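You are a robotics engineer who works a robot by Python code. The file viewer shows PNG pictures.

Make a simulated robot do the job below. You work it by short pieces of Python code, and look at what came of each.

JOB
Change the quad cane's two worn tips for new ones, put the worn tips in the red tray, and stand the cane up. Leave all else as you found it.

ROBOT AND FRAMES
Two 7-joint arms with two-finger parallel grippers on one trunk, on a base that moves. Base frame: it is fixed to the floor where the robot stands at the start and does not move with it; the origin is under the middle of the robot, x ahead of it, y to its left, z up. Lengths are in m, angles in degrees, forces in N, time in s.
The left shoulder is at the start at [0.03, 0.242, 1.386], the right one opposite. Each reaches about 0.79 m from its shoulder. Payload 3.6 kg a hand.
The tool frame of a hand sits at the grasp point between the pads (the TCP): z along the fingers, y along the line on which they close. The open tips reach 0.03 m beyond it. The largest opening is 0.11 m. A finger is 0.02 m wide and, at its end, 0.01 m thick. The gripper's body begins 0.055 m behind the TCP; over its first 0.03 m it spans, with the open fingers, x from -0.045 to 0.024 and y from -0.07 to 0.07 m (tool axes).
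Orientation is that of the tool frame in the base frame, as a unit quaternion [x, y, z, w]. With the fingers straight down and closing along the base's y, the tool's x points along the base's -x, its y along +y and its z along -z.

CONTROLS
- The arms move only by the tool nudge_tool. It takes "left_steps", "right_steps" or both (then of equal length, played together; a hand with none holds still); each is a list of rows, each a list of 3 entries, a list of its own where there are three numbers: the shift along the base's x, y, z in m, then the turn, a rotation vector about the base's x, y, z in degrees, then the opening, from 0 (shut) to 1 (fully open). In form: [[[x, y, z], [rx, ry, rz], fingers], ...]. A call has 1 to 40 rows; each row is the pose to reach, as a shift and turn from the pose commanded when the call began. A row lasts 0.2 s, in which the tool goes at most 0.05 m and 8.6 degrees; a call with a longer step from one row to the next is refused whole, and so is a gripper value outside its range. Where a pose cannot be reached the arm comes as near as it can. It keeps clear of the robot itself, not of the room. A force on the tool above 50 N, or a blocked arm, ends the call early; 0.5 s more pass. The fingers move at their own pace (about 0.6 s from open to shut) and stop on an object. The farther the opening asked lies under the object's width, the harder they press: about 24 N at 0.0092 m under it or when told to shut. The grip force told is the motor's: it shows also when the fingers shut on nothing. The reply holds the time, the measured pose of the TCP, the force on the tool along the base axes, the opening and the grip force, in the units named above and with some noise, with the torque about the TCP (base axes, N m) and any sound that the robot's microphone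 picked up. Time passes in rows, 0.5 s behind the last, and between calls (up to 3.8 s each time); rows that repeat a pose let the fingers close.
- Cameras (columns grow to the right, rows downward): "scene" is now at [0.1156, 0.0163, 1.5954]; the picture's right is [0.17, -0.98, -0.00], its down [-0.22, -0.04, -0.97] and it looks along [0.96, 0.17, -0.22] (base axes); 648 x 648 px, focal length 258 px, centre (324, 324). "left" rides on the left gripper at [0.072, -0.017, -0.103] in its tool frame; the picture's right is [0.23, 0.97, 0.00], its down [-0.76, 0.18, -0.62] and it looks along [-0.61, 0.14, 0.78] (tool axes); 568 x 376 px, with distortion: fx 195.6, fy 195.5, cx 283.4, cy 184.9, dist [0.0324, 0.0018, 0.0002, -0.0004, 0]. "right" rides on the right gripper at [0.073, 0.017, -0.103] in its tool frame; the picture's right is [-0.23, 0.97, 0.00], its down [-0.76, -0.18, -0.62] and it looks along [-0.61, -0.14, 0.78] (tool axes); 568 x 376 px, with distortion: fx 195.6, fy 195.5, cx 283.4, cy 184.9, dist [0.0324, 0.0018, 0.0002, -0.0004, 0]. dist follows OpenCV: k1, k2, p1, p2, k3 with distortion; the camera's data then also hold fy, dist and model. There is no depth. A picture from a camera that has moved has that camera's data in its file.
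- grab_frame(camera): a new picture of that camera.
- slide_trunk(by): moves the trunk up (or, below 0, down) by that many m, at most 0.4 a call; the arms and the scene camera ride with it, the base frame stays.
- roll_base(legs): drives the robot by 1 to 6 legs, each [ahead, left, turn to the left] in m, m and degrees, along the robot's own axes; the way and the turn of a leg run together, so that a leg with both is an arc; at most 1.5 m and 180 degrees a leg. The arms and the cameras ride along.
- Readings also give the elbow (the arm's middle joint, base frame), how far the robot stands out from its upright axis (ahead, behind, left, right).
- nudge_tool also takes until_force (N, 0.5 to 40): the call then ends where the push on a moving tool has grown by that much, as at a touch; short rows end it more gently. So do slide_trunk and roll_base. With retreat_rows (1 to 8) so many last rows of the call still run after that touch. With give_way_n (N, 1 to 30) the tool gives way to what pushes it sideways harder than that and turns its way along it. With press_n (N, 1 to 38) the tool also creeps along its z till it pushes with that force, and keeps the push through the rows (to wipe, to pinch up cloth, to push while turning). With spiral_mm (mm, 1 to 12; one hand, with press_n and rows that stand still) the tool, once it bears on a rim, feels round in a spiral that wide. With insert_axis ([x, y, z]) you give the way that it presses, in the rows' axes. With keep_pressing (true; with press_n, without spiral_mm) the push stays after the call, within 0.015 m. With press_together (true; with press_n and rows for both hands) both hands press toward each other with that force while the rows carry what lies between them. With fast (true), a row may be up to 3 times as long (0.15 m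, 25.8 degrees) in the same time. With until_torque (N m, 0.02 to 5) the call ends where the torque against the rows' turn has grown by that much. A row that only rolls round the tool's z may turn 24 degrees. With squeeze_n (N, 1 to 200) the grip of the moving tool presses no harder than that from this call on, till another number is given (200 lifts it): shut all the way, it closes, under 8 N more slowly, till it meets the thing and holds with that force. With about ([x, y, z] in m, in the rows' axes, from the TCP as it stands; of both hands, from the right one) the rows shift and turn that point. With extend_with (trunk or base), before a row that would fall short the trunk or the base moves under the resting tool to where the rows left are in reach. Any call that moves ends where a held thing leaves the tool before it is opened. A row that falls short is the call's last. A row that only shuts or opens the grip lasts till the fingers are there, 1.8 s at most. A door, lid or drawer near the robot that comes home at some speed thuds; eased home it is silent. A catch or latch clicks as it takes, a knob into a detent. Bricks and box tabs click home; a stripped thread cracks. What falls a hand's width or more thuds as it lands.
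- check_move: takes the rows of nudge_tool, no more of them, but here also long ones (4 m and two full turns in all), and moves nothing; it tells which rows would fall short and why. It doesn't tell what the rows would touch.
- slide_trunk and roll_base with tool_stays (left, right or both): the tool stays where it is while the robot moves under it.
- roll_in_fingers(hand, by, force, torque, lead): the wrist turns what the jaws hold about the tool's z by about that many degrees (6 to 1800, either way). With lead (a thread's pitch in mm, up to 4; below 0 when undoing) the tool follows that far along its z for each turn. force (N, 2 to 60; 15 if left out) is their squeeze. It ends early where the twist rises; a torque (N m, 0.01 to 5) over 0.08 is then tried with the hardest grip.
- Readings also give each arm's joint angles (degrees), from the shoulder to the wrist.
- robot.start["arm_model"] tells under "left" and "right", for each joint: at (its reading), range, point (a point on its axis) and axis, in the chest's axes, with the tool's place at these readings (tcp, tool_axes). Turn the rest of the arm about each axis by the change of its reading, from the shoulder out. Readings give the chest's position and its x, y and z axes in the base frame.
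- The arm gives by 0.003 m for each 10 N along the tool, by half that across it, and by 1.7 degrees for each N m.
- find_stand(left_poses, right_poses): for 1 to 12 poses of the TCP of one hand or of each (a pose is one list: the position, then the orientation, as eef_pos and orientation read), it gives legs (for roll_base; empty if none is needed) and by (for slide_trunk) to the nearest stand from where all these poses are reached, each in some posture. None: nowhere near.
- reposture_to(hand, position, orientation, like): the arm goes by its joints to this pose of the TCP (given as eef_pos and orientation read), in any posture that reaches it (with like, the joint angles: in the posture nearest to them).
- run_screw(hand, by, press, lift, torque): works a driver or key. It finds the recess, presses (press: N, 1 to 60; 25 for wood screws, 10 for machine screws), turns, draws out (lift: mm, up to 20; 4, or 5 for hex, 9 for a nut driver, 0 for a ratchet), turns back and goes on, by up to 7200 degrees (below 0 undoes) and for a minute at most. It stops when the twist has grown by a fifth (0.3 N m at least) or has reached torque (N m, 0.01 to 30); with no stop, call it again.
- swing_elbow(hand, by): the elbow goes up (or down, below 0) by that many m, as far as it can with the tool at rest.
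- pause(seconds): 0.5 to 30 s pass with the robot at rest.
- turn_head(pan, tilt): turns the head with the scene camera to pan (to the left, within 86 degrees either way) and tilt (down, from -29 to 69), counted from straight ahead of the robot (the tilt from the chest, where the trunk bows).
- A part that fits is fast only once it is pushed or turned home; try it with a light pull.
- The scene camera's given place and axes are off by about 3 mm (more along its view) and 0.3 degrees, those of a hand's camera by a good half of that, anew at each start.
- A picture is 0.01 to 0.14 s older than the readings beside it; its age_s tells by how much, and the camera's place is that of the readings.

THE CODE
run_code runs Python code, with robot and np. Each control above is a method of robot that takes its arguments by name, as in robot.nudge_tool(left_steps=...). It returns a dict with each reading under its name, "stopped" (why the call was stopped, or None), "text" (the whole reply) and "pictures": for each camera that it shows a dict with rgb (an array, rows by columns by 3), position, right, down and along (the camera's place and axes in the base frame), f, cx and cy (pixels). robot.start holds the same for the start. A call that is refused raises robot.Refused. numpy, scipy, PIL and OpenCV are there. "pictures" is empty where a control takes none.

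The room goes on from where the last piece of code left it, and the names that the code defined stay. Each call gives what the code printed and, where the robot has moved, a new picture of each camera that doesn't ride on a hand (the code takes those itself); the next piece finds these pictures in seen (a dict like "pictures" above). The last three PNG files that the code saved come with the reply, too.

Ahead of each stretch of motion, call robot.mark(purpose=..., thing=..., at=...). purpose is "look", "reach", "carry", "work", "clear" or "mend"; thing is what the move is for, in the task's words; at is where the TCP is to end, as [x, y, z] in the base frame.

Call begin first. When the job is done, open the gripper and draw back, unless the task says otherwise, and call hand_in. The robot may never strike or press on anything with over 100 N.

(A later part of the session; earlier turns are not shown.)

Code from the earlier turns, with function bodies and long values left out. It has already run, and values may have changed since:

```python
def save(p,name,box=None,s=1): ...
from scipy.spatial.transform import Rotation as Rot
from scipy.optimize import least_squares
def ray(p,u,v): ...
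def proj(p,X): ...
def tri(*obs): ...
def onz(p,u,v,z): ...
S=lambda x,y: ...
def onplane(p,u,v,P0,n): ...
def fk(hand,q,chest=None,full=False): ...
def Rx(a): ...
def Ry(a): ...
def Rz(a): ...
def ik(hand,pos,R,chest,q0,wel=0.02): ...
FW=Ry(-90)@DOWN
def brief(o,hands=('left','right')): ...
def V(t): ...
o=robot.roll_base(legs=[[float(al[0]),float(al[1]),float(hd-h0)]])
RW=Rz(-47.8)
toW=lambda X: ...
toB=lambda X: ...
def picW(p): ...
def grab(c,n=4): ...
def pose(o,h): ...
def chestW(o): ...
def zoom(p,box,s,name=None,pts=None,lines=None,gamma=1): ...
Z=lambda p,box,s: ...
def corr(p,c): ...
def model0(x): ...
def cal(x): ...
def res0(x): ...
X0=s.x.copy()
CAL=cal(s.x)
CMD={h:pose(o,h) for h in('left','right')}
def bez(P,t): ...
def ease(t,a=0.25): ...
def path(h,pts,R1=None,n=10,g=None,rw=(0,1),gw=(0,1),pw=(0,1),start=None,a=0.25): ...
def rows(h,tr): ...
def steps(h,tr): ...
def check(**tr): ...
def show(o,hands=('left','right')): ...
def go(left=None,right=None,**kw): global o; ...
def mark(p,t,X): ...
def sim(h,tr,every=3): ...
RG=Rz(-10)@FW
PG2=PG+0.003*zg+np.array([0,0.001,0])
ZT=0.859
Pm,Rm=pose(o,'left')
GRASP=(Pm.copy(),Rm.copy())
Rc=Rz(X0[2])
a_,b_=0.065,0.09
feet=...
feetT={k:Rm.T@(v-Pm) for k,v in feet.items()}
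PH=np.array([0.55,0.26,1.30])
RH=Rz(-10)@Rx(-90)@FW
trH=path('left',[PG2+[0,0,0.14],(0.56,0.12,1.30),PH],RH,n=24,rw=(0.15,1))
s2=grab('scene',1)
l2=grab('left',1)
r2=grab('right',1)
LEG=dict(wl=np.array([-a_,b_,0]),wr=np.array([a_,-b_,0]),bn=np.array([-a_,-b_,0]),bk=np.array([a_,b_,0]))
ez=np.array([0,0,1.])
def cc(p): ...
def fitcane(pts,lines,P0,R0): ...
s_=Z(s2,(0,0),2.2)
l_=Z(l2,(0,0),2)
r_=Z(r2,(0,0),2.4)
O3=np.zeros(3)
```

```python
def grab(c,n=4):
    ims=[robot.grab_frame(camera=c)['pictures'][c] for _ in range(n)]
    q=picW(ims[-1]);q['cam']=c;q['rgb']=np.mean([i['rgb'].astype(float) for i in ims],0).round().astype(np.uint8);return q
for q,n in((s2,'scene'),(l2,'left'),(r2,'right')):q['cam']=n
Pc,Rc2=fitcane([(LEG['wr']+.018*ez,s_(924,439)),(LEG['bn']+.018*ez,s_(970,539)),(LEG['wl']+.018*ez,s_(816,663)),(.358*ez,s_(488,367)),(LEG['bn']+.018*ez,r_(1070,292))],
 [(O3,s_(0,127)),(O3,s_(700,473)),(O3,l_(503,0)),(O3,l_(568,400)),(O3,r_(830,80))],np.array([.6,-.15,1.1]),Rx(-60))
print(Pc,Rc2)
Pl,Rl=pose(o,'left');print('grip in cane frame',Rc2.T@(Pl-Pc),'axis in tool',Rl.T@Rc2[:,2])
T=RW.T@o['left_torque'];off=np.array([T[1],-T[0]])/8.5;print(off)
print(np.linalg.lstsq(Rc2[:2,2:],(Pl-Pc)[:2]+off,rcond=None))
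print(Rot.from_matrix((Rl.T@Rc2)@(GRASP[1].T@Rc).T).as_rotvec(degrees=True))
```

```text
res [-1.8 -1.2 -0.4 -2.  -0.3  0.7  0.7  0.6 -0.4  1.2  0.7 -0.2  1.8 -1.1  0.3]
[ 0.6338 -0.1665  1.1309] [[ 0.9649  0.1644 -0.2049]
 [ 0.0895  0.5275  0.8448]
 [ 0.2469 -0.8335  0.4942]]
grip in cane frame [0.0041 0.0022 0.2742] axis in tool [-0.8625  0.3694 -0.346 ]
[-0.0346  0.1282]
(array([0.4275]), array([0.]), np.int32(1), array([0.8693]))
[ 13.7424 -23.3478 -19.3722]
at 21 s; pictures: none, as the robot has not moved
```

```python
RU=Rz(-10)@Ry(21.8)@FW;PU=np.array([0.60,-0.015,1.20])
t=path('left',[(0.59,0.03,1.265),PU],RU,n=16)
RelR=Rl.T@Rc2;RelP=Rl.T@(Pc-Pl)
for P,R,g in t[::3]:
    F=np.array([P+R@(RelP+RelR@v) for v in LEG.values()]);print(P,(R@RelR)[:,2],F[:,2].min().round(3),F[:,1].min().round(3))
check(left=t)
mark('mend','quad cane',[0.601,-0.022,1.135])
go(left=t)
s3=grab('scene',2);l3=grab('left',2);r3=grab('right',2)
zoom(s3,(220,200,440,420),5,'a.png');zoom(l3,(0,0,568,376),2,'l.png');zoom(r3,(0,0,568,376),2.4,'r.png')
```

```text
[0.5809 0.0658 1.2674] [-0.2008  0.837   0.509 ] 1.039 -0.219
[0.5838 0.0542 1.2649] [-0.1638  0.7841  0.5986] 1.019 -0.221
[0.5886 0.0346 1.2546] [-0.0996  0.6803  0.7262] 0.986 -0.22
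[0.5934 0.0141 1.2364] [-0.0311  0.5556  0.8309] 0.955 -0.218
[ 0.5981 -0.0066  1.2116] [0.0366 0.4203 0.9067] 0.926 -0.211
[ 0.6   -0.015  1.2  ] [0.0632 0.3639 0.9293] 0.911 -0.206
left max step (np.float64(0.0114), np.float64(3.38))
every row is in reach
stopped: None t 25.7
left [ 0.5995 -0.0143  1.2004] err mm [-0.5  0.7  0.4] deg [0.15 0.1  0.18] F [-0.   0.4 -8.8] T [-0.08  -0.252 -0.01 ] gap 0.0218 23.6 
   q [112.1, 15.5, -101.6, 100.4, 57.8, -83.4, 116.8] el [0.36  0.294 1.313]
right [ 0.4221 -0.2326  1.2159] err mm [ 2.1 -2.6  0.9] deg [ 0.03  0.25 -0.1 ] F [0.5 0.5 0.5] T [ 0.022 -0.02  -0.04 ] gap 0.0598 0.1 
   q [85.5, 81.8, -81.8, 114.7, -15.6, 55.2, -106.5] el [ 0.13  -0.549  1.224]
  >> left joints allow a turn about the tool's z of: [320.0, -130.0]
at 26 s; pictures: scene, a.png, l.png, r.png
```

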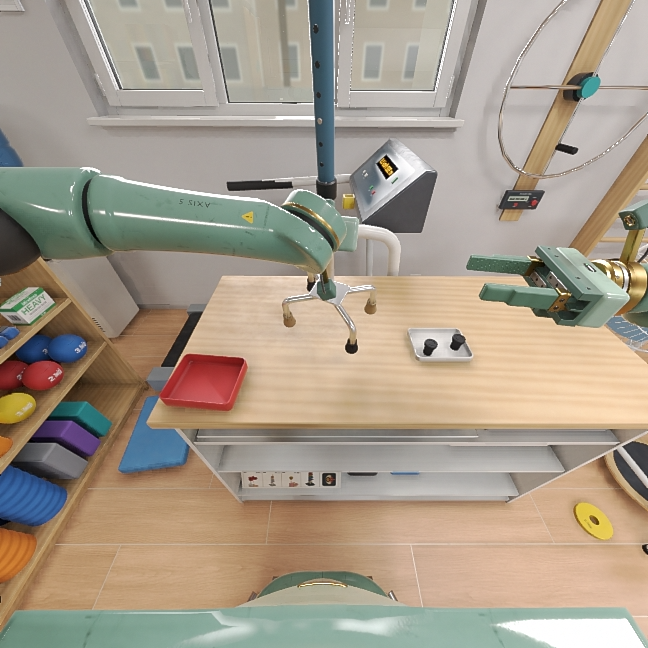

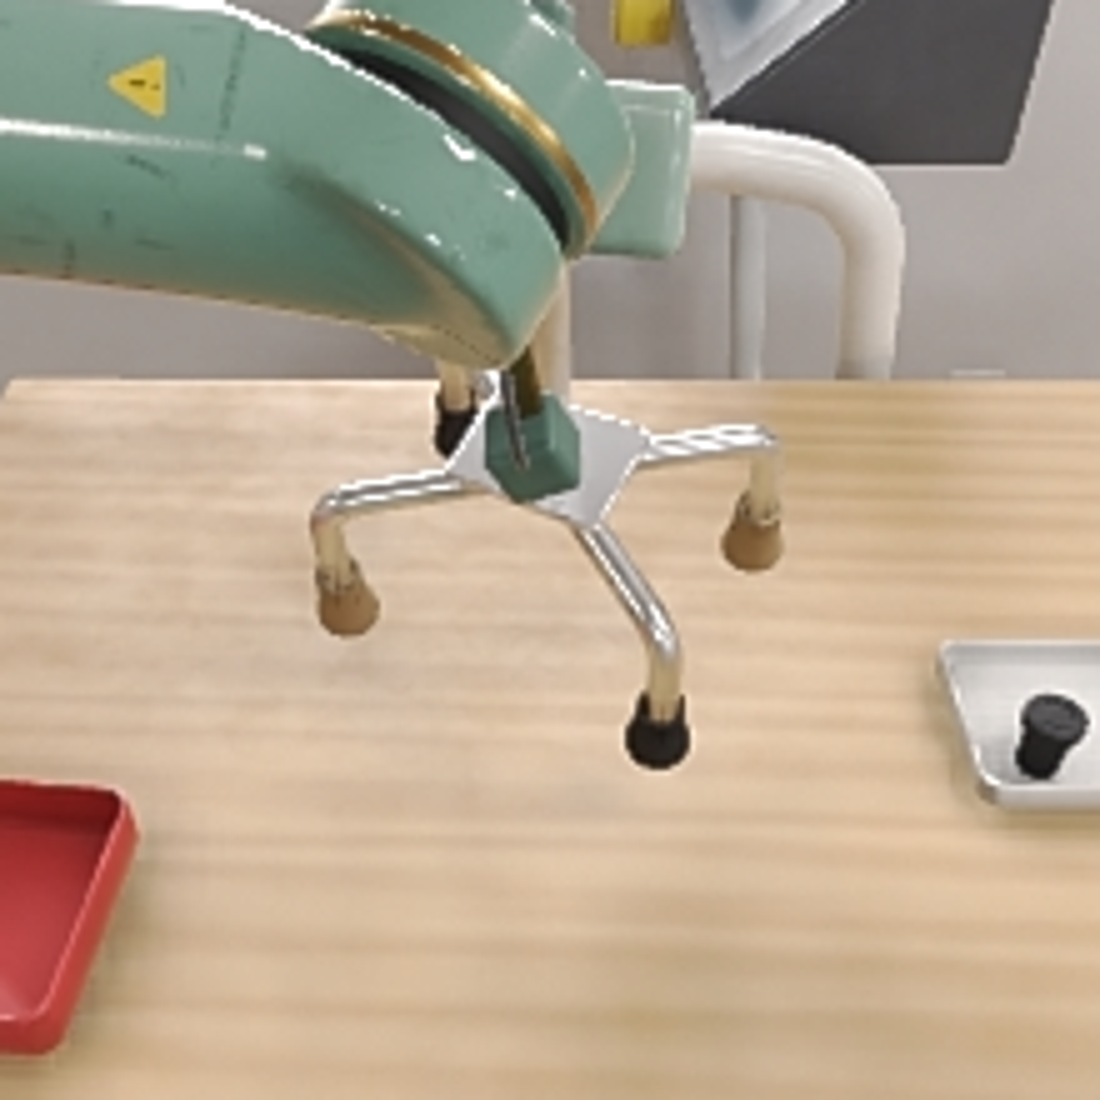

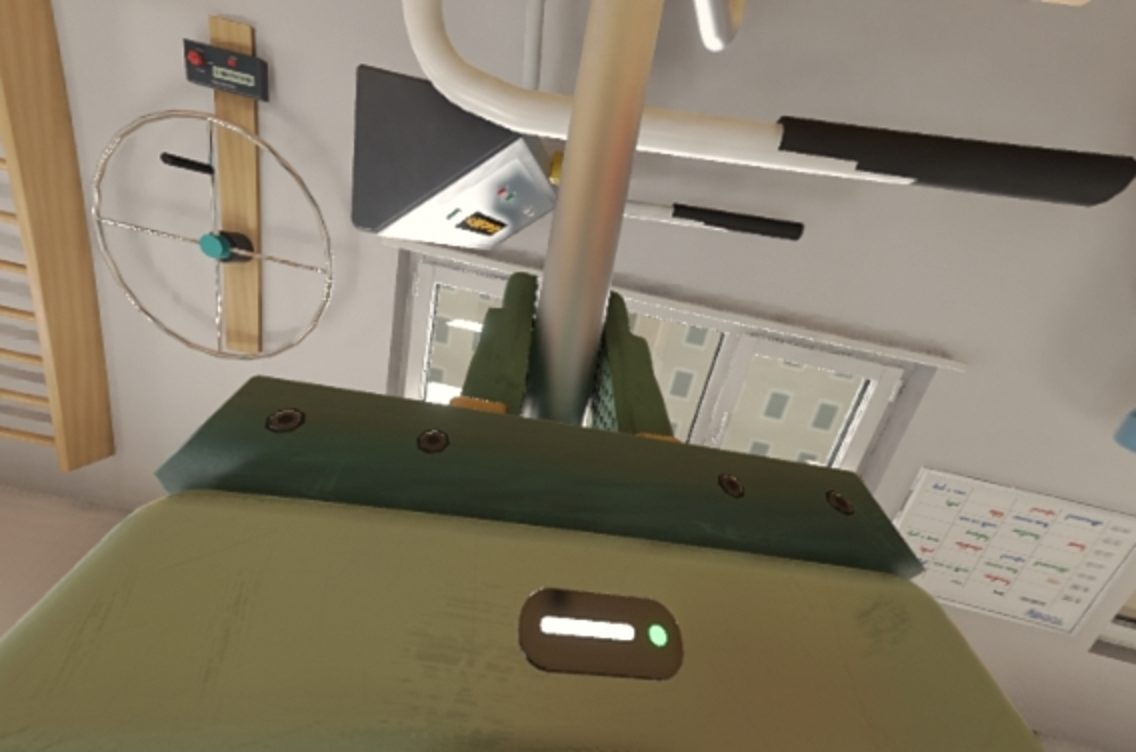

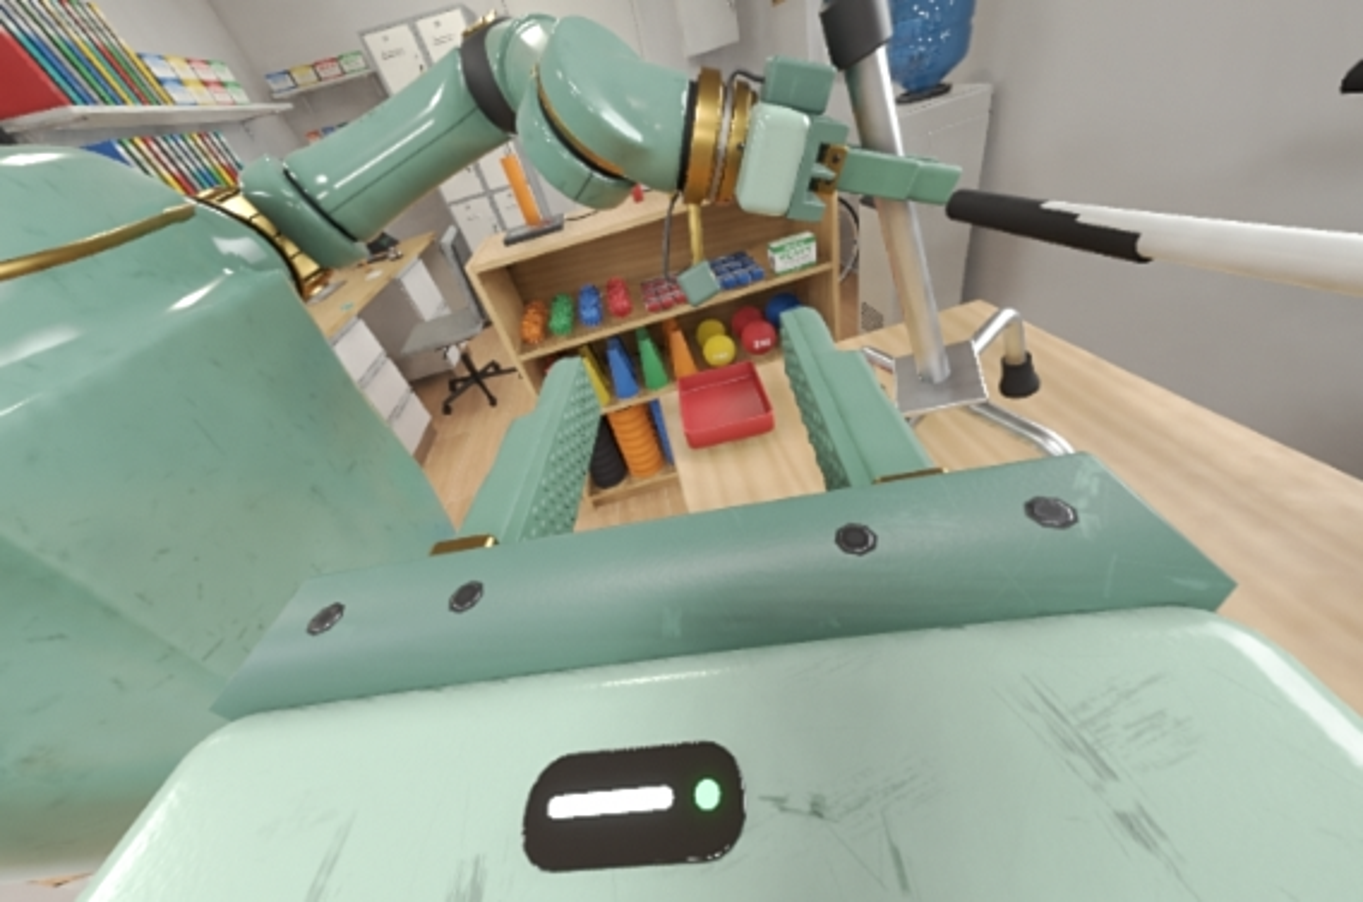

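```python
s_=Z(s3,(220,200),5);l_=Z(l3,(0,0),2);r_=Z(r3,(0,0),2.4)
Pc,Rc3=fitcane([(LEG['wr']+.007*ez,s_(752,545)),(LEG['bn']+.007*ez,s_(658,739)),(LEG['wl']+.007*ez,s_(348,608)),(LEG['bk']+.018*ez,r_(1019,376))],
 [(O3,(s3,321.5,0)),(O3,(s3,326,175)),(O3,l_(625,0)),(O3,l_(559,400)),(O3,r_(868,80)),(O3,r_(930,360))],np.array([.64,-.02,.93]),Rz(-20))
print(Pc,Rc3)
Pl,Rl=pose(o,'left');print('grip in cane frame',Rc3.T@(Pl-Pc),'axis in tool',Rl.T@Rc3[:,2])
print(Rot.from_matrix(Rc3).as_euler('zyx',degrees=True))
```

```text
res [ 0.7 -0.1  0.2 -0.1  0.1 -0.2 -0.1  0.4 -0.5  0.2 -1.3  0.9 -0.1  0.1]
[ 0.6664 -0.028   0.9318] [[ 0.854   0.4531 -0.2556]
 [-0.4575  0.888   0.0455]
 [ 0.2476  0.0781  0.9657]]
grip in cane frame [0.0031 0.0029 0.2771] axis in tool [-0.7989  0.0034 -0.6015]
[-27.9484 -14.8106  -2.7002]
at 26 s; pictures: none, as the robot has not moved
```

```python
def align(a,b):
    v=np.cross(a,b);return Rot.from_rotvec(v/np.linalg.norm(v)*np.arctan2(np.linalg.norm(v),a@b)).as_matrix()
dR=align(Rc3[:,2],ez);RU2=dR@RU
Pd=np.array([0.604,-0.02,ZT])+dR@(Pl-Pc);print(Pd)
t=path('left',[Pd+[0,0,0.05],Pd+[0,0,0.014]],RU2,n=9,rw=(0,0.8))
check(left=t)
mark('mend','quad cane',Pd)
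go(left=t)
s4=grab('scene',2);r4=grab('right',2)
Pl2,Rl2=pose(o,'left');RelR=Rl.T@Rc3;RelP=Rl.T@(Pc-Pl)
def canelines(P,R):
    L=[np.array([P+R@(z*ez) for z in np.linspace(.11,.6,12)])]
    for v in LEG.values():L.append(np.array([P+R@(v+z*ez) for z in np.linspace(0,.1,5)]))
    return L
L=canelines(Pl2+Rl2@RelP,Rl2@RelR)
zoom(cc(s4),(200,0,450,420),3,'a.png',lines=L);zoom(cc(r4),(0,0,568,376),2.4,'r.png',lines=L)
```

```text
[ 0.6081 -0.0189  1.1361]
left max step (np.float64(0.0092), np.float64(2.79))
every row is in reach
stopped: None t 28.0
left [ 0.6076 -0.02    1.1496] err mm [-0.5 -1.1 -0.5] deg [-0.03  0.35  0.06] F [-0.3 -0.5 -8.5] T [-0.144 -0.234  0.01 ] gap 0.0218 23.7 
   q [110.3, 12.8, -102.0, 91.6, 72.4, -77.8, 104.9] el [0.363 0.281 1.305]
right [ 0.4223 -0.2327  1.2157] err mm [ 2.3 -2.7  0.7] deg [ 0.03  0.25 -0.1 ] F [ 0.6  0.1 -0.8] T [0.014 0.001 0.01 ] gap 0.0598 0.0 
   q [85.6, 81.8, -81.7, 114.8, -15.6, 55.2, -106.4] el [ 0.13  -0.549  1.224]
  >> left joints allow a turn about the tool's z of: [290.0, -70.0]
at 28 s; pictures: scene, a.png, r.png
```

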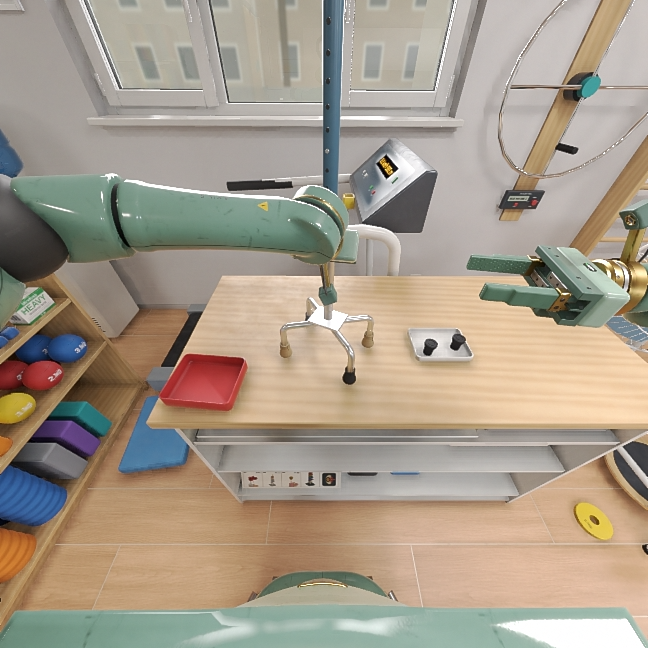

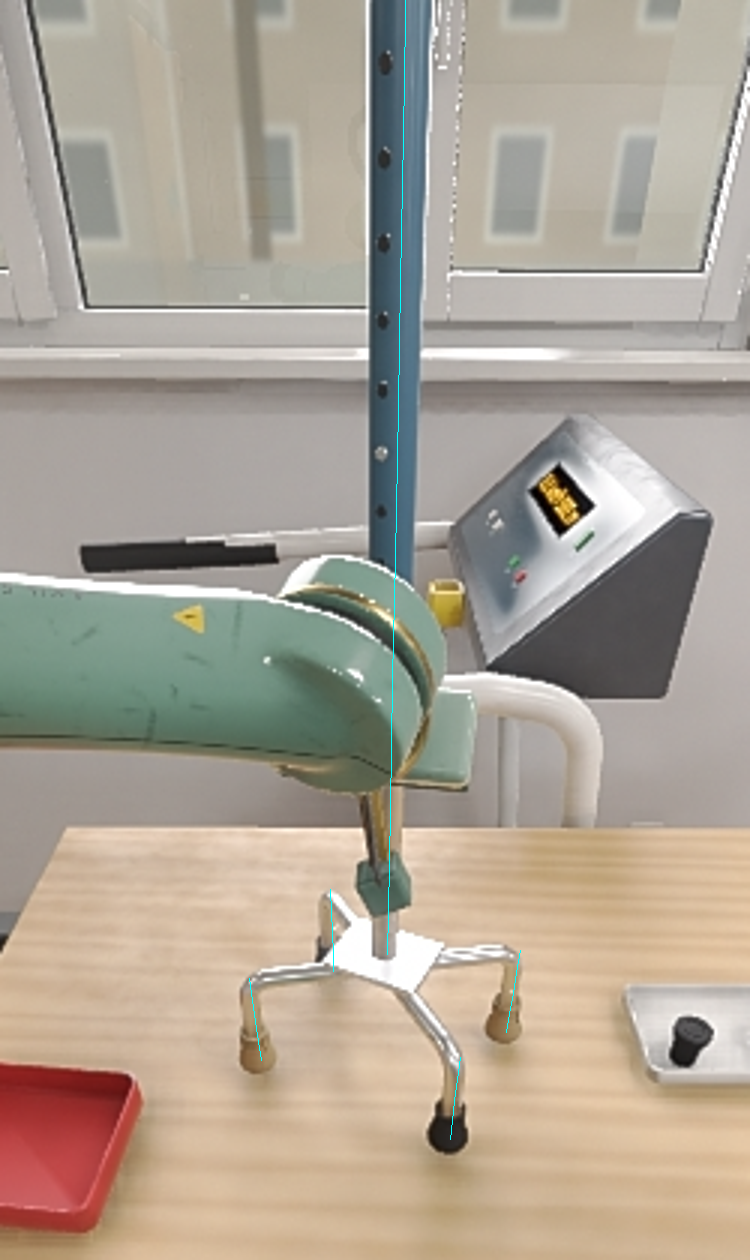

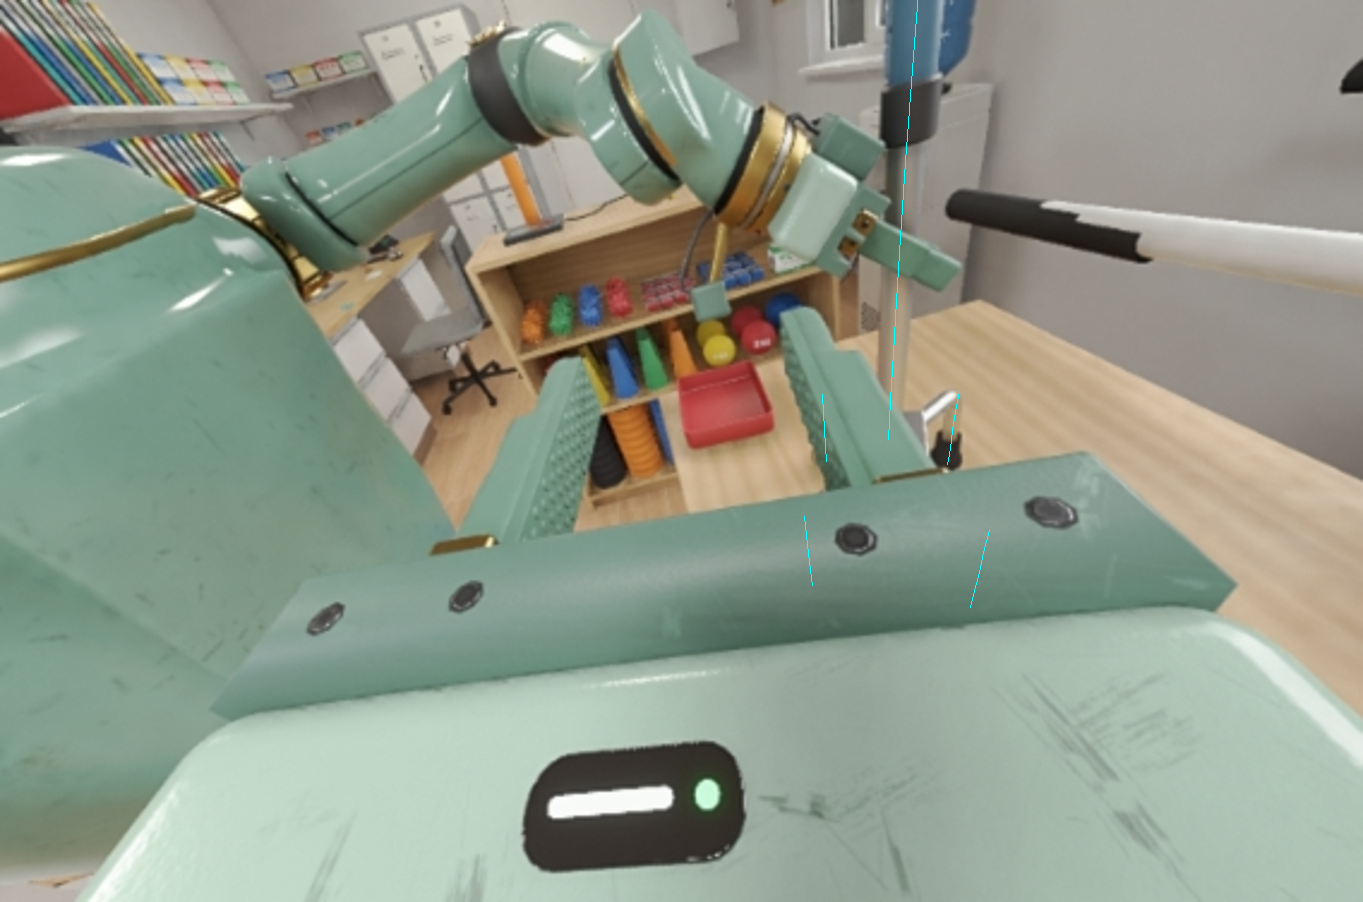

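```python
def sync(h,rot=False):
    P,R=pose(o,h);CMD[h]=(P,R if rot else CMD[h][1])
mark('mend','quad cane',Pd)
go(left=path('left',[Pd+[0,0,-0.012]],n=9,a=0.1),until_force=6)
sync('left')
```

```text
stopped: stopped in row 7 (left hand): the force on the tool changed by as much as was asked; the commanded pose now lies on the row's line, as far along as the tool got t 29.9
left [ 0.6067 -0.0183  1.1378] err mm [-1.4  0.7 13.7] deg [ 0.01  0.09 -0.07] F [-0.1  1.7 -5.8] T [-0.104 -0.04   0.01 ] gap 0.0217 24.0 
   q [108.9, 12.7, -102.5, 91.9, 70.4, -77.7, 105.9] el [0.365 0.279 1.295]
right [ 0.4217 -0.2323  1.2159] err mm [ 1.7 -2.3  0.9] deg [ 0.07  0.15 -0.2 ] F [-0.6  0.5 -0.1] T [-0.007 -0.007  0.01 ] gap 0.0598 0.0 
   q [85.6, 81.8, -81.7, 114.8, -15.6, 55.2, -106.4] el [ 0.13  -0.549  1.224]
  >> left joints allow a turn about the tool's z of: [290.0, -70.0]
  >> stopped in row 7 (left hand): the force on the tool changed by as much as was asked; the commanded pose now lies on the row's line, as far along as the tool got
at 30 s; pictures: scene
```

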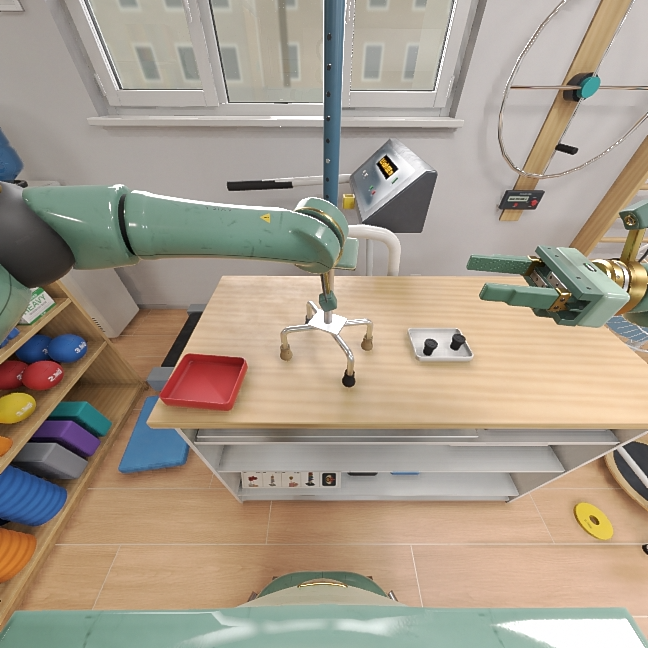

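```python
P0=CMD['left'][0]+[0,0,-0.002]
t=[(P0,RU2,0),(P0,RU2,0.25),(P0,RU2,0.4),(P0,RU2,0.5)]
RG=Rz(-16)@FW;zg=RG[:,2];PG=np.array([0.603,-0.0195,ZT+0.417])+0.002*zg
t+=path('left',[P0+[-0.008,0,0.03],PG],RG,n=10,start=t[-1],rw=(0,0.85))
check(left=t);mark('mend','quad cane',PG)
go(left=t)
s4=grab('scene',2);r4=grab('right',2);l4=grab('left',2)
L=canelines(np.array([0.603,-0.0195,ZT]),Rz(-27.6))
zoom(cc(s4),(200,0,450,420),3,'a.png',lines=L);zoom(cc(r4),(0,0,568,376),2.4,'r.png',lines=L);zoom(cc(l4),(0,0,568,376),2,'l.png',lines=[L[0][5:]])
```

```text
left max step (np.float64(0.0245), np.float64(5.85))
every row is in reach
stopped: None t 33.6
left [ 0.6062 -0.0209  1.2765] err mm [ 1.3 -0.8  0.5] deg [-0.08 -0.02 -0.14] F [ 0.  -0.3 -0.2] T [ 0.021  0.008 -0.02 ] gap 0.0547 0.0 
   q [111.8, 18.8, -99.8, 102.9, 32.2, -78.6, 120.7] el [0.354 0.313 1.31 ]
right [ 0.4215 -0.2326  1.216 ] err mm [ 1.5 -2.6  1. ] deg [ 0.03  0.25 -0.1 ] F [-0.2 -0.1  0.2] T [ 0.007 -0.007  0.01 ] gap 0.0598 0.1 
   q [85.7, 81.9, -81.6, 114.8, -15.7, 55.2, -106.2] el [ 0.128 -0.553  1.223]
  >> left joints allow a turn about the tool's z of: [340.0, -140.0]
at 34 s; pictures: scene, a.png, r.png, l.png
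```

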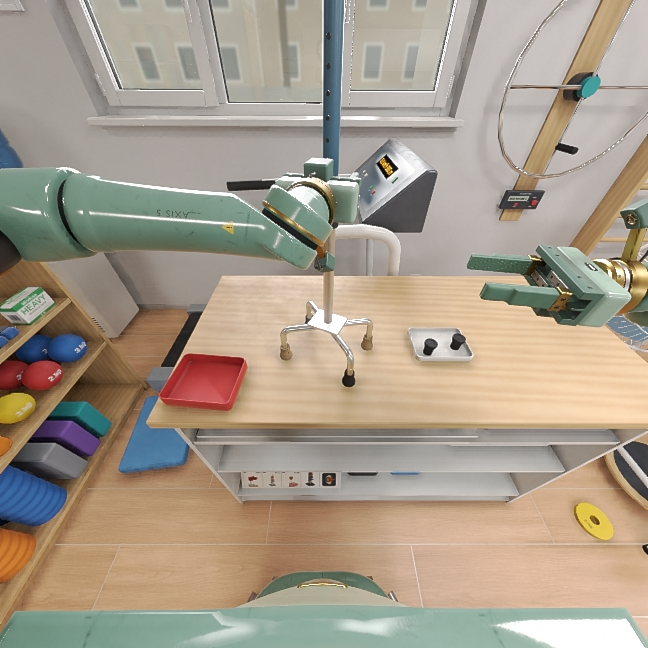

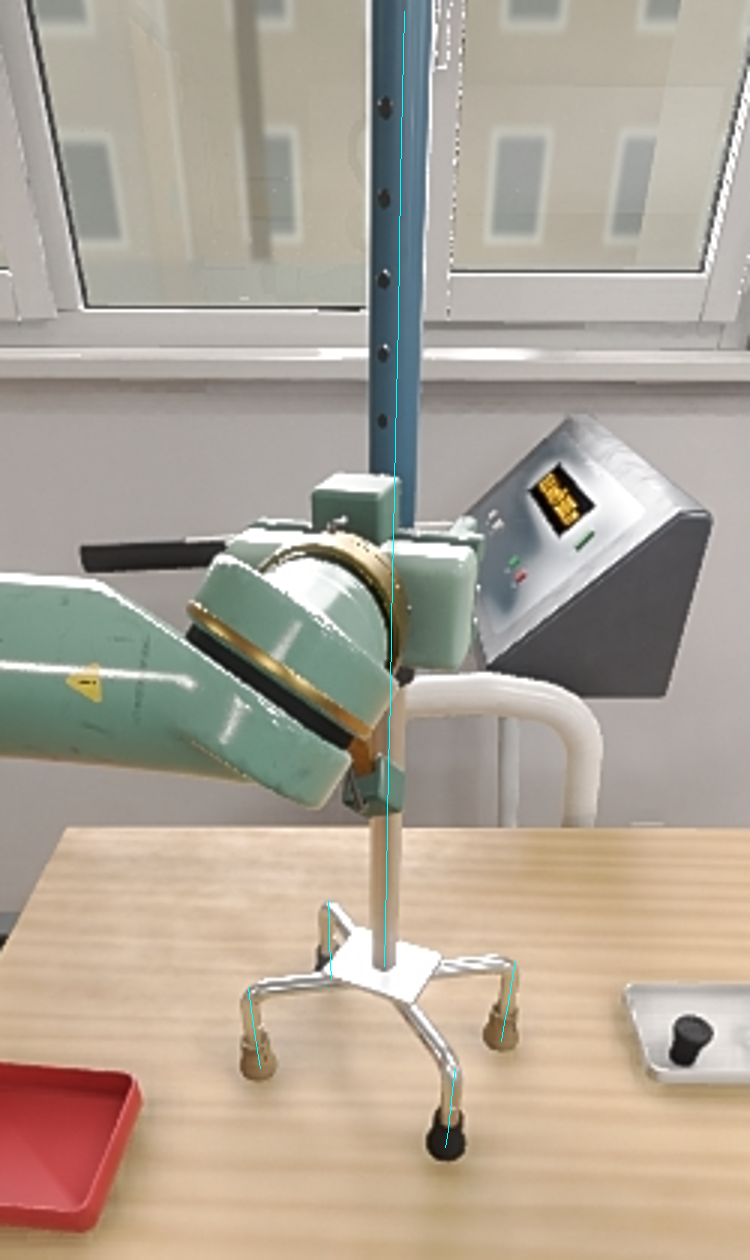

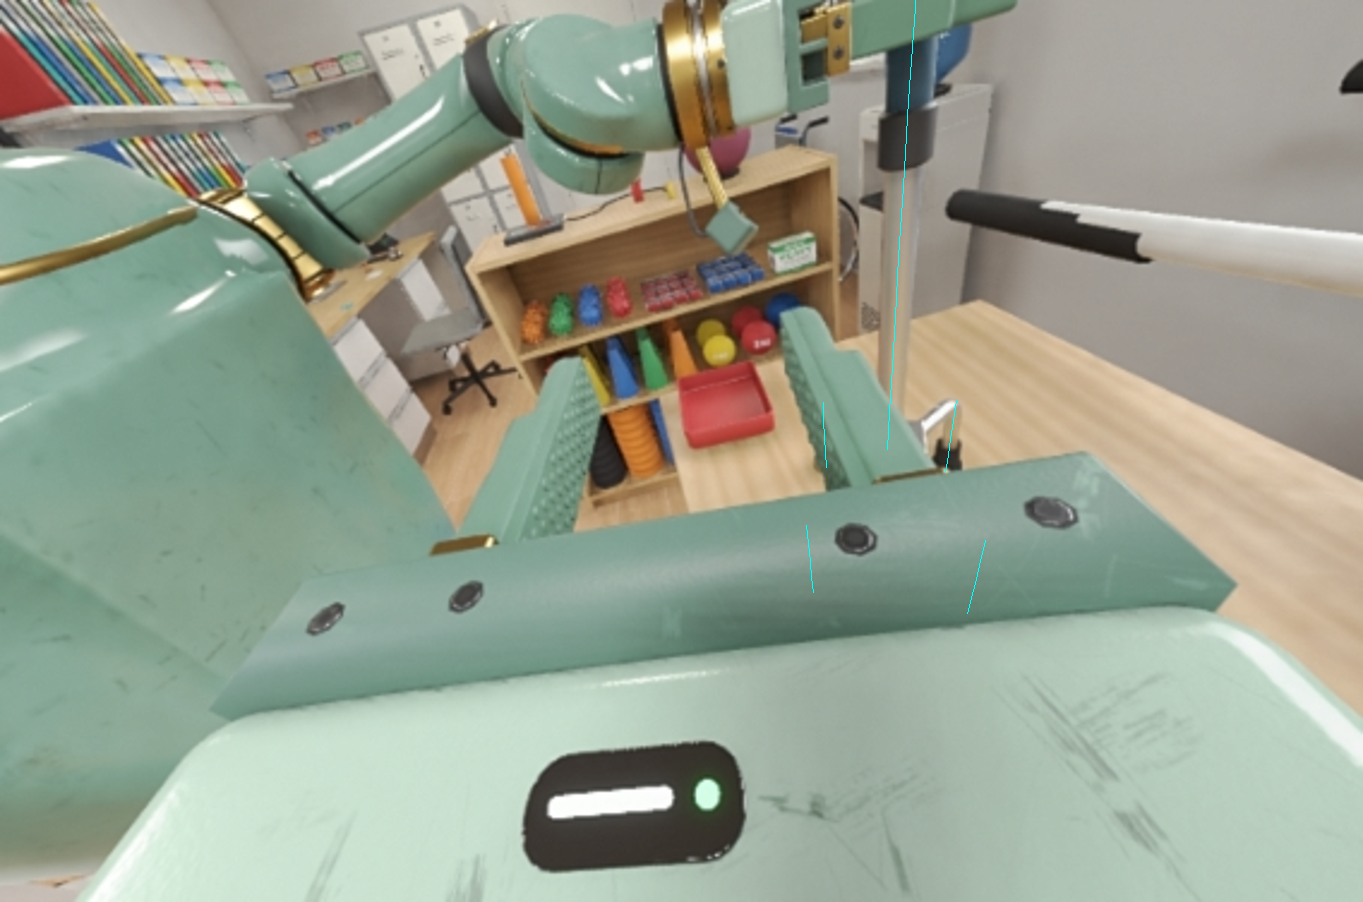

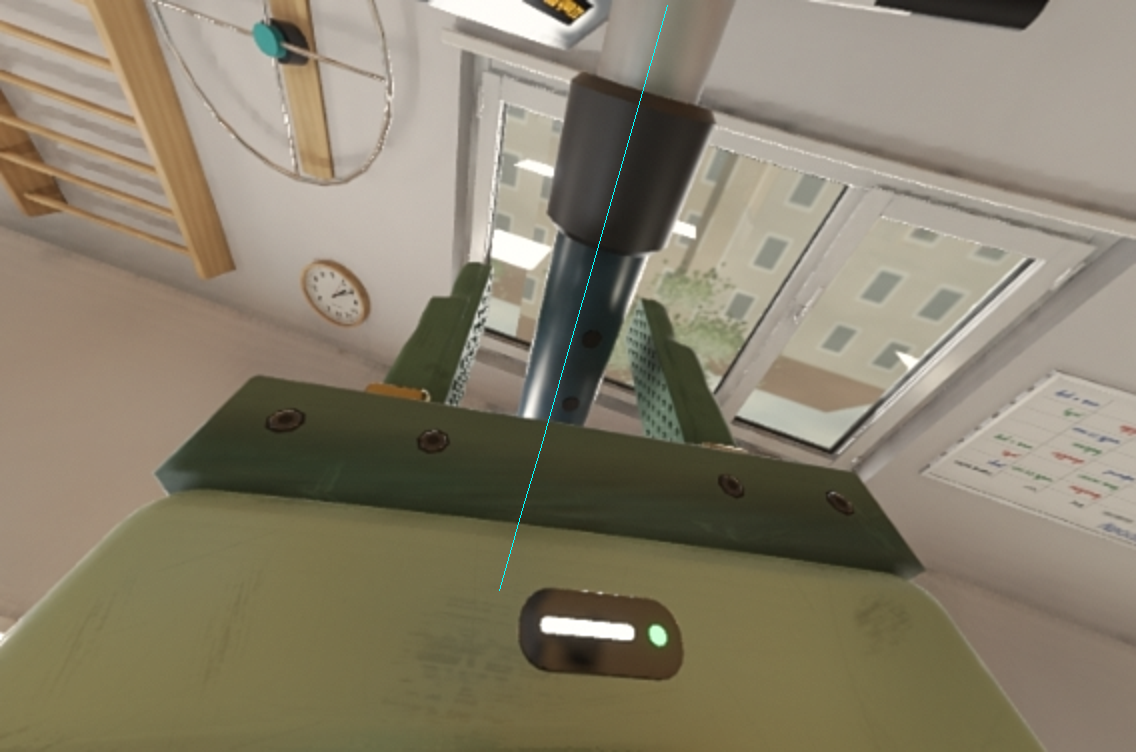

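```python
PG2=PG+[0,0.001,0]
mark('reach','quad cane',PG2)
go(left=[(PG2,RG,0.3),(PG2,RG,0),(PG2,RG,0)])
Pm,Rm=pose(o,'left');GRASP=(Pm.copy(),Rm.copy())
RelR=Rm.T@Rz(-27.6);RelP=Rm.T@(np.array([0.603,-0.0195,ZT])-Pm)
PH=np.array([0.56,0.40,1.30]);RH=Rz(-10)@Rx(-90)@FW
PM=np.array([0.588,0.15,1.32]);RM=Rz(-14)@Rx(-28)@FW
t=path('left',[PG2+[0,0,0.06],(0.595,0.07,1.33),PM],RM,n=12,rw=(0.25,1))
for P,R,g in t:
    F=np.array([P+R@(RelP+RelR@v) for v in LEG.values()]);print(P,F[:,2].min().round(3),F[:,1].min().round(3),F[:,1].max().round(3))
check(left=t)
```

```text
stopped: None t 34.8
left [ 0.6046 -0.0192  1.2767] err mm [-0.3 -0.2  0.7] deg [-0.   -0.    0.15] F [ 0.9  2.9 -0.1] T [-0.034 -0.023  0.02 ] gap 0.0244 24.4 
   q [111.7, 19.0, -99.8, 103.2, 32.2, -78.8, 120.7] el [0.357 0.312 1.309]
right [ 0.4208 -0.2307  1.2154] err mm [ 0.8 -0.7  0.4] deg [ 0.03  0.25 -0.1 ] F [ 0.4 -1.   0.2] T [-0.02  -0.022  0.05 ] gap 0.0598 0.1 
   q [85.7, 81.9, -81.6, 114.9, -15.7, 55.2, -106.2] el [ 0.128 -0.553  1.223]
  >> left_mean force: [1.75, 0.9, -0.36]
  >> right_mean force: [0.07, 0.22, -0.56]
  >> left joints allow a turn about the tool's z of: [340.0, -140.0]
[ 0.6049 -0.019   1.2793] 0.862 -0.129 0.091
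[ 0.6048 -0.0176  1.2883] 0.871 -0.128 0.092
[ 0.6042 -0.0121  1.3008] 0.883 -0.122 0.098
[ 0.6029 -0.0005  1.3121] 0.893 -0.117 0.103
[0.6012 0.0156 1.3197] 0.896 -0.12 0.099
[0.5991 0.0355 1.3243] 0.897 -0.128 0.089
[0.5967 0.0583 1.3262] 0.897 -0.133 0.082
[0.5942 0.0833 1.3261] 0.897 -0.135 0.077
[0.5917 0.1097 1.3244] 0.898 -0.134 0.073
[0.5896 0.1321 1.3221] 0.9 -0.136 0.066
[0.5884 0.1455 1.3206] 0.903 -0.138 0.059
[0.588 0.15  1.32 ] 0.904 -0.138 0.057
left max step (np.float64(0.0265), np.float64(4.16))
every row is in reach
at 35 s; pictures: scene
```

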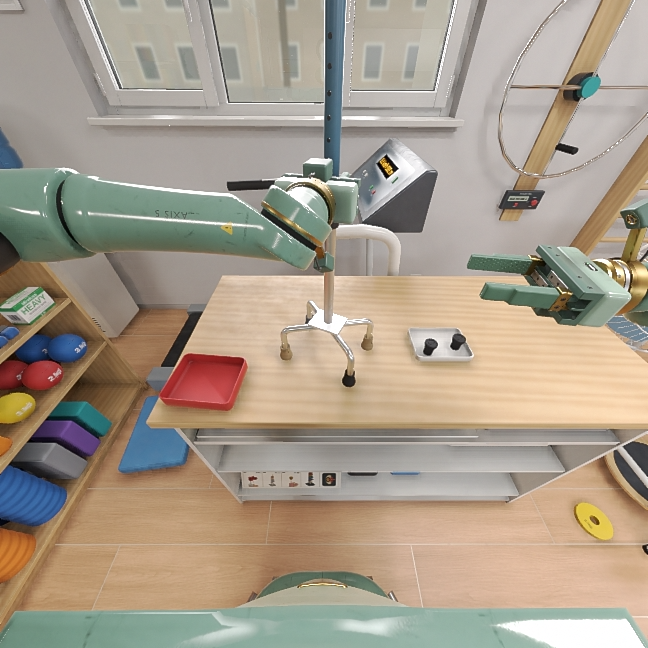

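```python
mark('carry','quad cane',PH)
go(left=t+[t[-1]]*2)
```

```text
stopped: None t 38.0
left [0.5902 0.1483 1.3186] err mm [ 2.2 -1.7 -1.4] deg [0.14 0.35 0.1 ] F [-0.1  0.1 -9. ] T [ 0.057  0.003 -0.04 ] gap 0.0245 23.7 
   q [112.5, 49.0, -92.1, 118.7, 35.2, -66.2, 131.2] el [0.28  0.454 1.296]
right [ 0.4212 -0.2307  1.2152] err mm [ 1.2 -0.7  0.2] deg [ 0.03  0.25 -0.1 ] F [-0.3 -0.2  0.1] T [ 0.022 -0.006  0.02 ] gap 0.0598 0.0 
   q [85.8, 81.9, -81.6, 114.9, -15.7, 55.2, -106.1] el [ 0.128 -0.553  1.223]
  >> left_mean force: [0.15, -0.06, -8.77]
  >> right_mean force: [0.21, 0.12, 0.07]
  >> left joints allow a turn about the tool's z of: [350.0, -130.0]
at 38 s; pictures: scene
```

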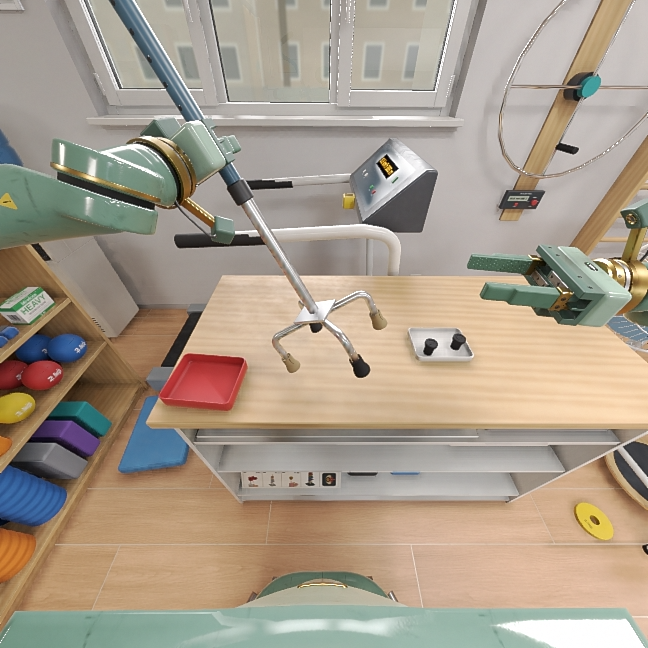

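```python
t=path('left',[(0.575,0.29,1.335),PH],RH,n=15)
for P,R,g in t[::2]:
    F=np.array([P+R@(RelP+RelR@v) for v in LEG.values()]);assert F[:,2].min()>0.9 and F[:,1].min()>-0.16
check(left=t)
mark('carry','quad cane',PH)
go(left=t)
s5=grab('scene');r5=grab('right');l5=grab('left')
Pl,Rl=pose(o,'left');L=canelines(Pl+Rl@RelP,Rl@RelR)
zoom(cc(s5),(0,0,500,330),2.8,'a.png',lines=L);zoom(cc(r5),(0,0,568,376),2.4,'r.png',lines=L)
```

```text
left max step (np.float64(0.0238), np.float64(5.52))
every row is in reach
stopped: None t 41.5
left [0.5614 0.3997 1.2996] err mm [ 1.4 -0.3 -0.4] deg [ 0.33 -0.07 -0.02] F [-0.1 -0.1 -8.5] T [ 0.248 -0.009  0.09 ] gap 0.0245 23.8 
   q [98.1, 85.5, -79.2, 114.9, 40.6, -26.9, 156.2] el [0.115 0.548 1.242]
right [ 0.4212 -0.2303  1.2152] err mm [ 1.2 -0.3  0.2] deg [ 0.03  0.25 -0.1 ] F [ 0.2  0.2 -0.8] T [-0.036  0.005  0.   ] gap 0.0598 0.1 
   q [85.5, 81.8, -81.7, 114.8, -15.6, 55.2, -106.5] el [ 0.131 -0.548  1.224]
  >> left joints allow a turn about the tool's z of: [330.0, -10.0]
at 41 s; pictures: scene, a.png, r.png
```

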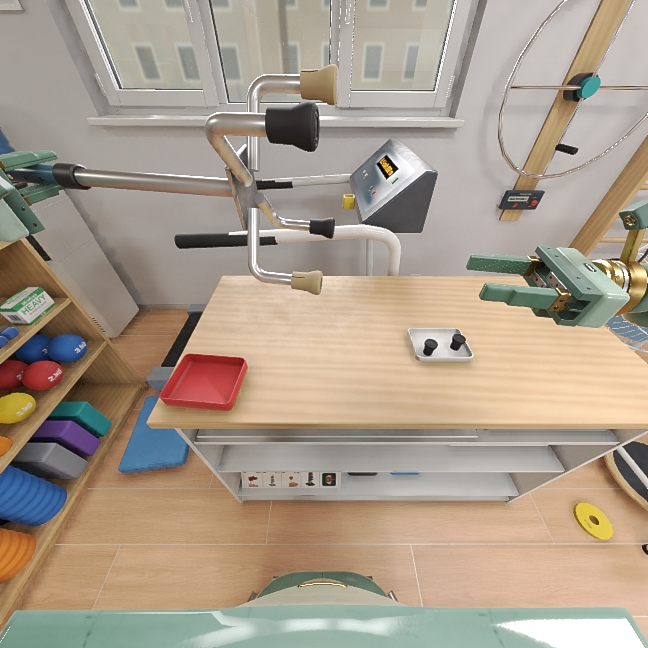

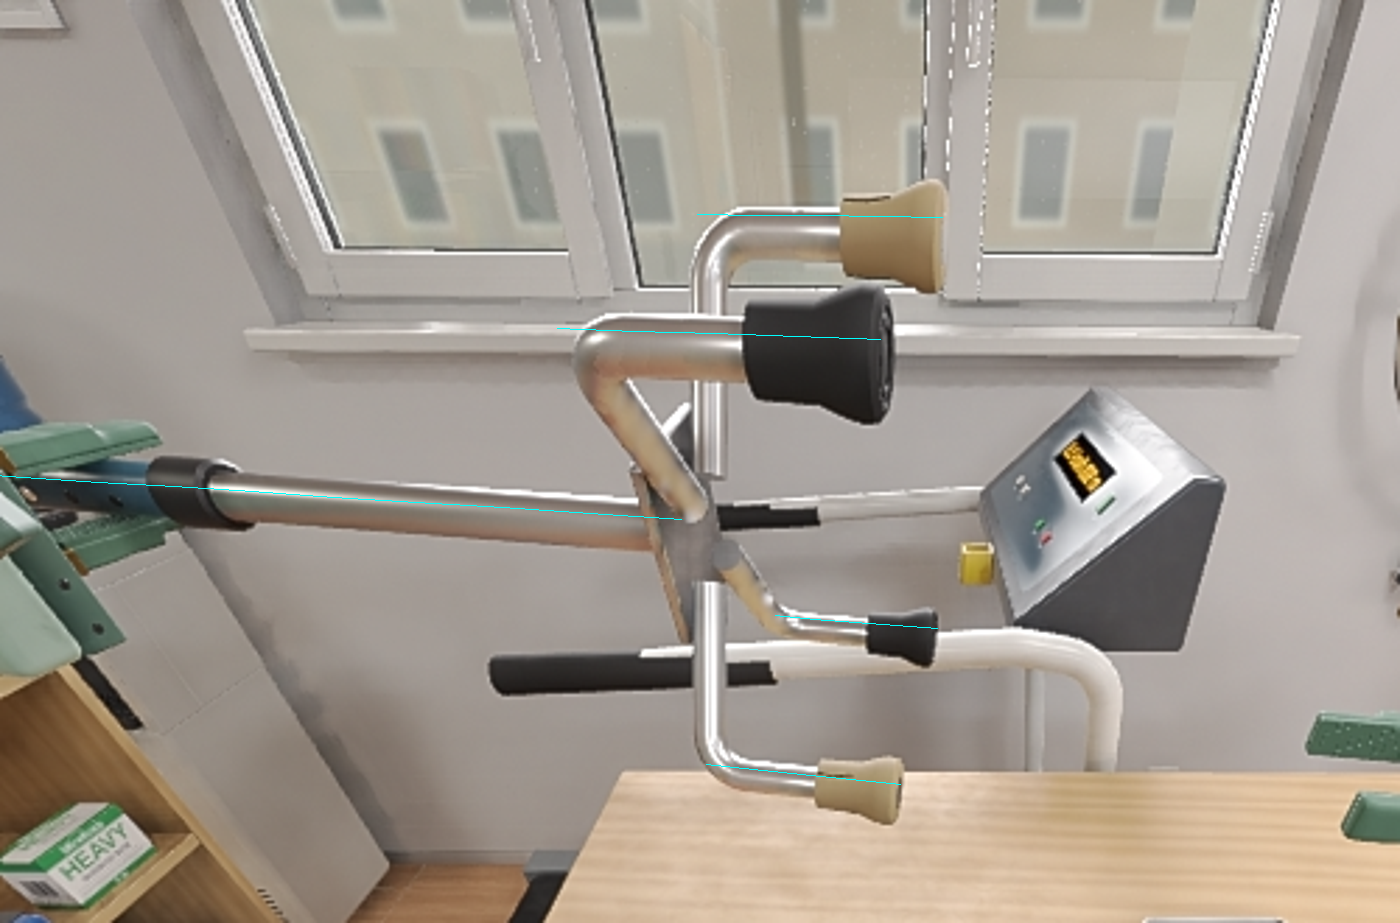

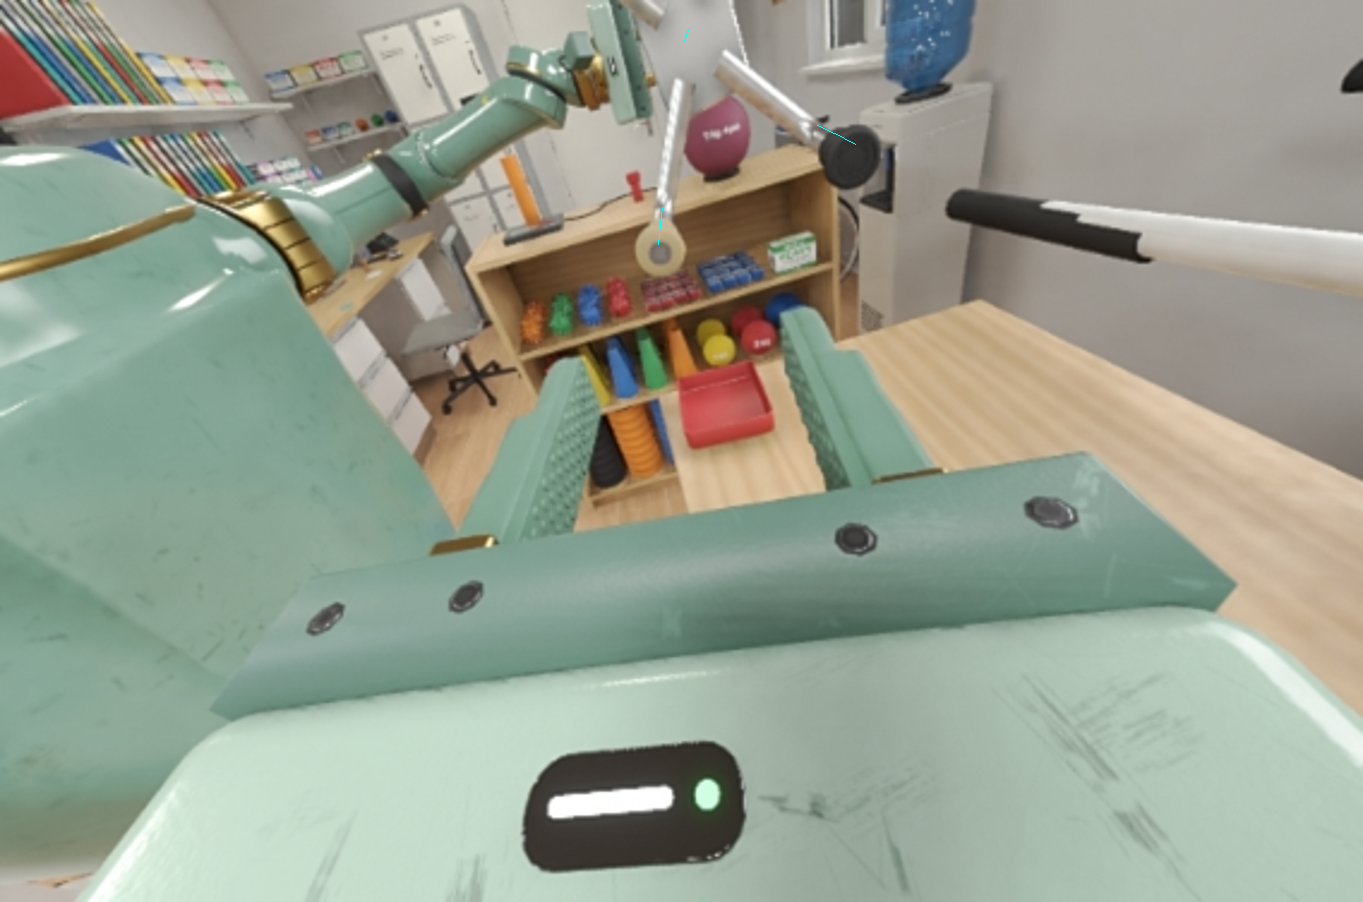

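```python
zoom(s5,(230,50,350,160),9,'a.png');zoom(s5,(240,205,350,305),10,'b.png');zoom(r5,(250,20,390,130),8,'r.png')
```

```text
at 41 s; pictures: a.png, b.png, r.png
```

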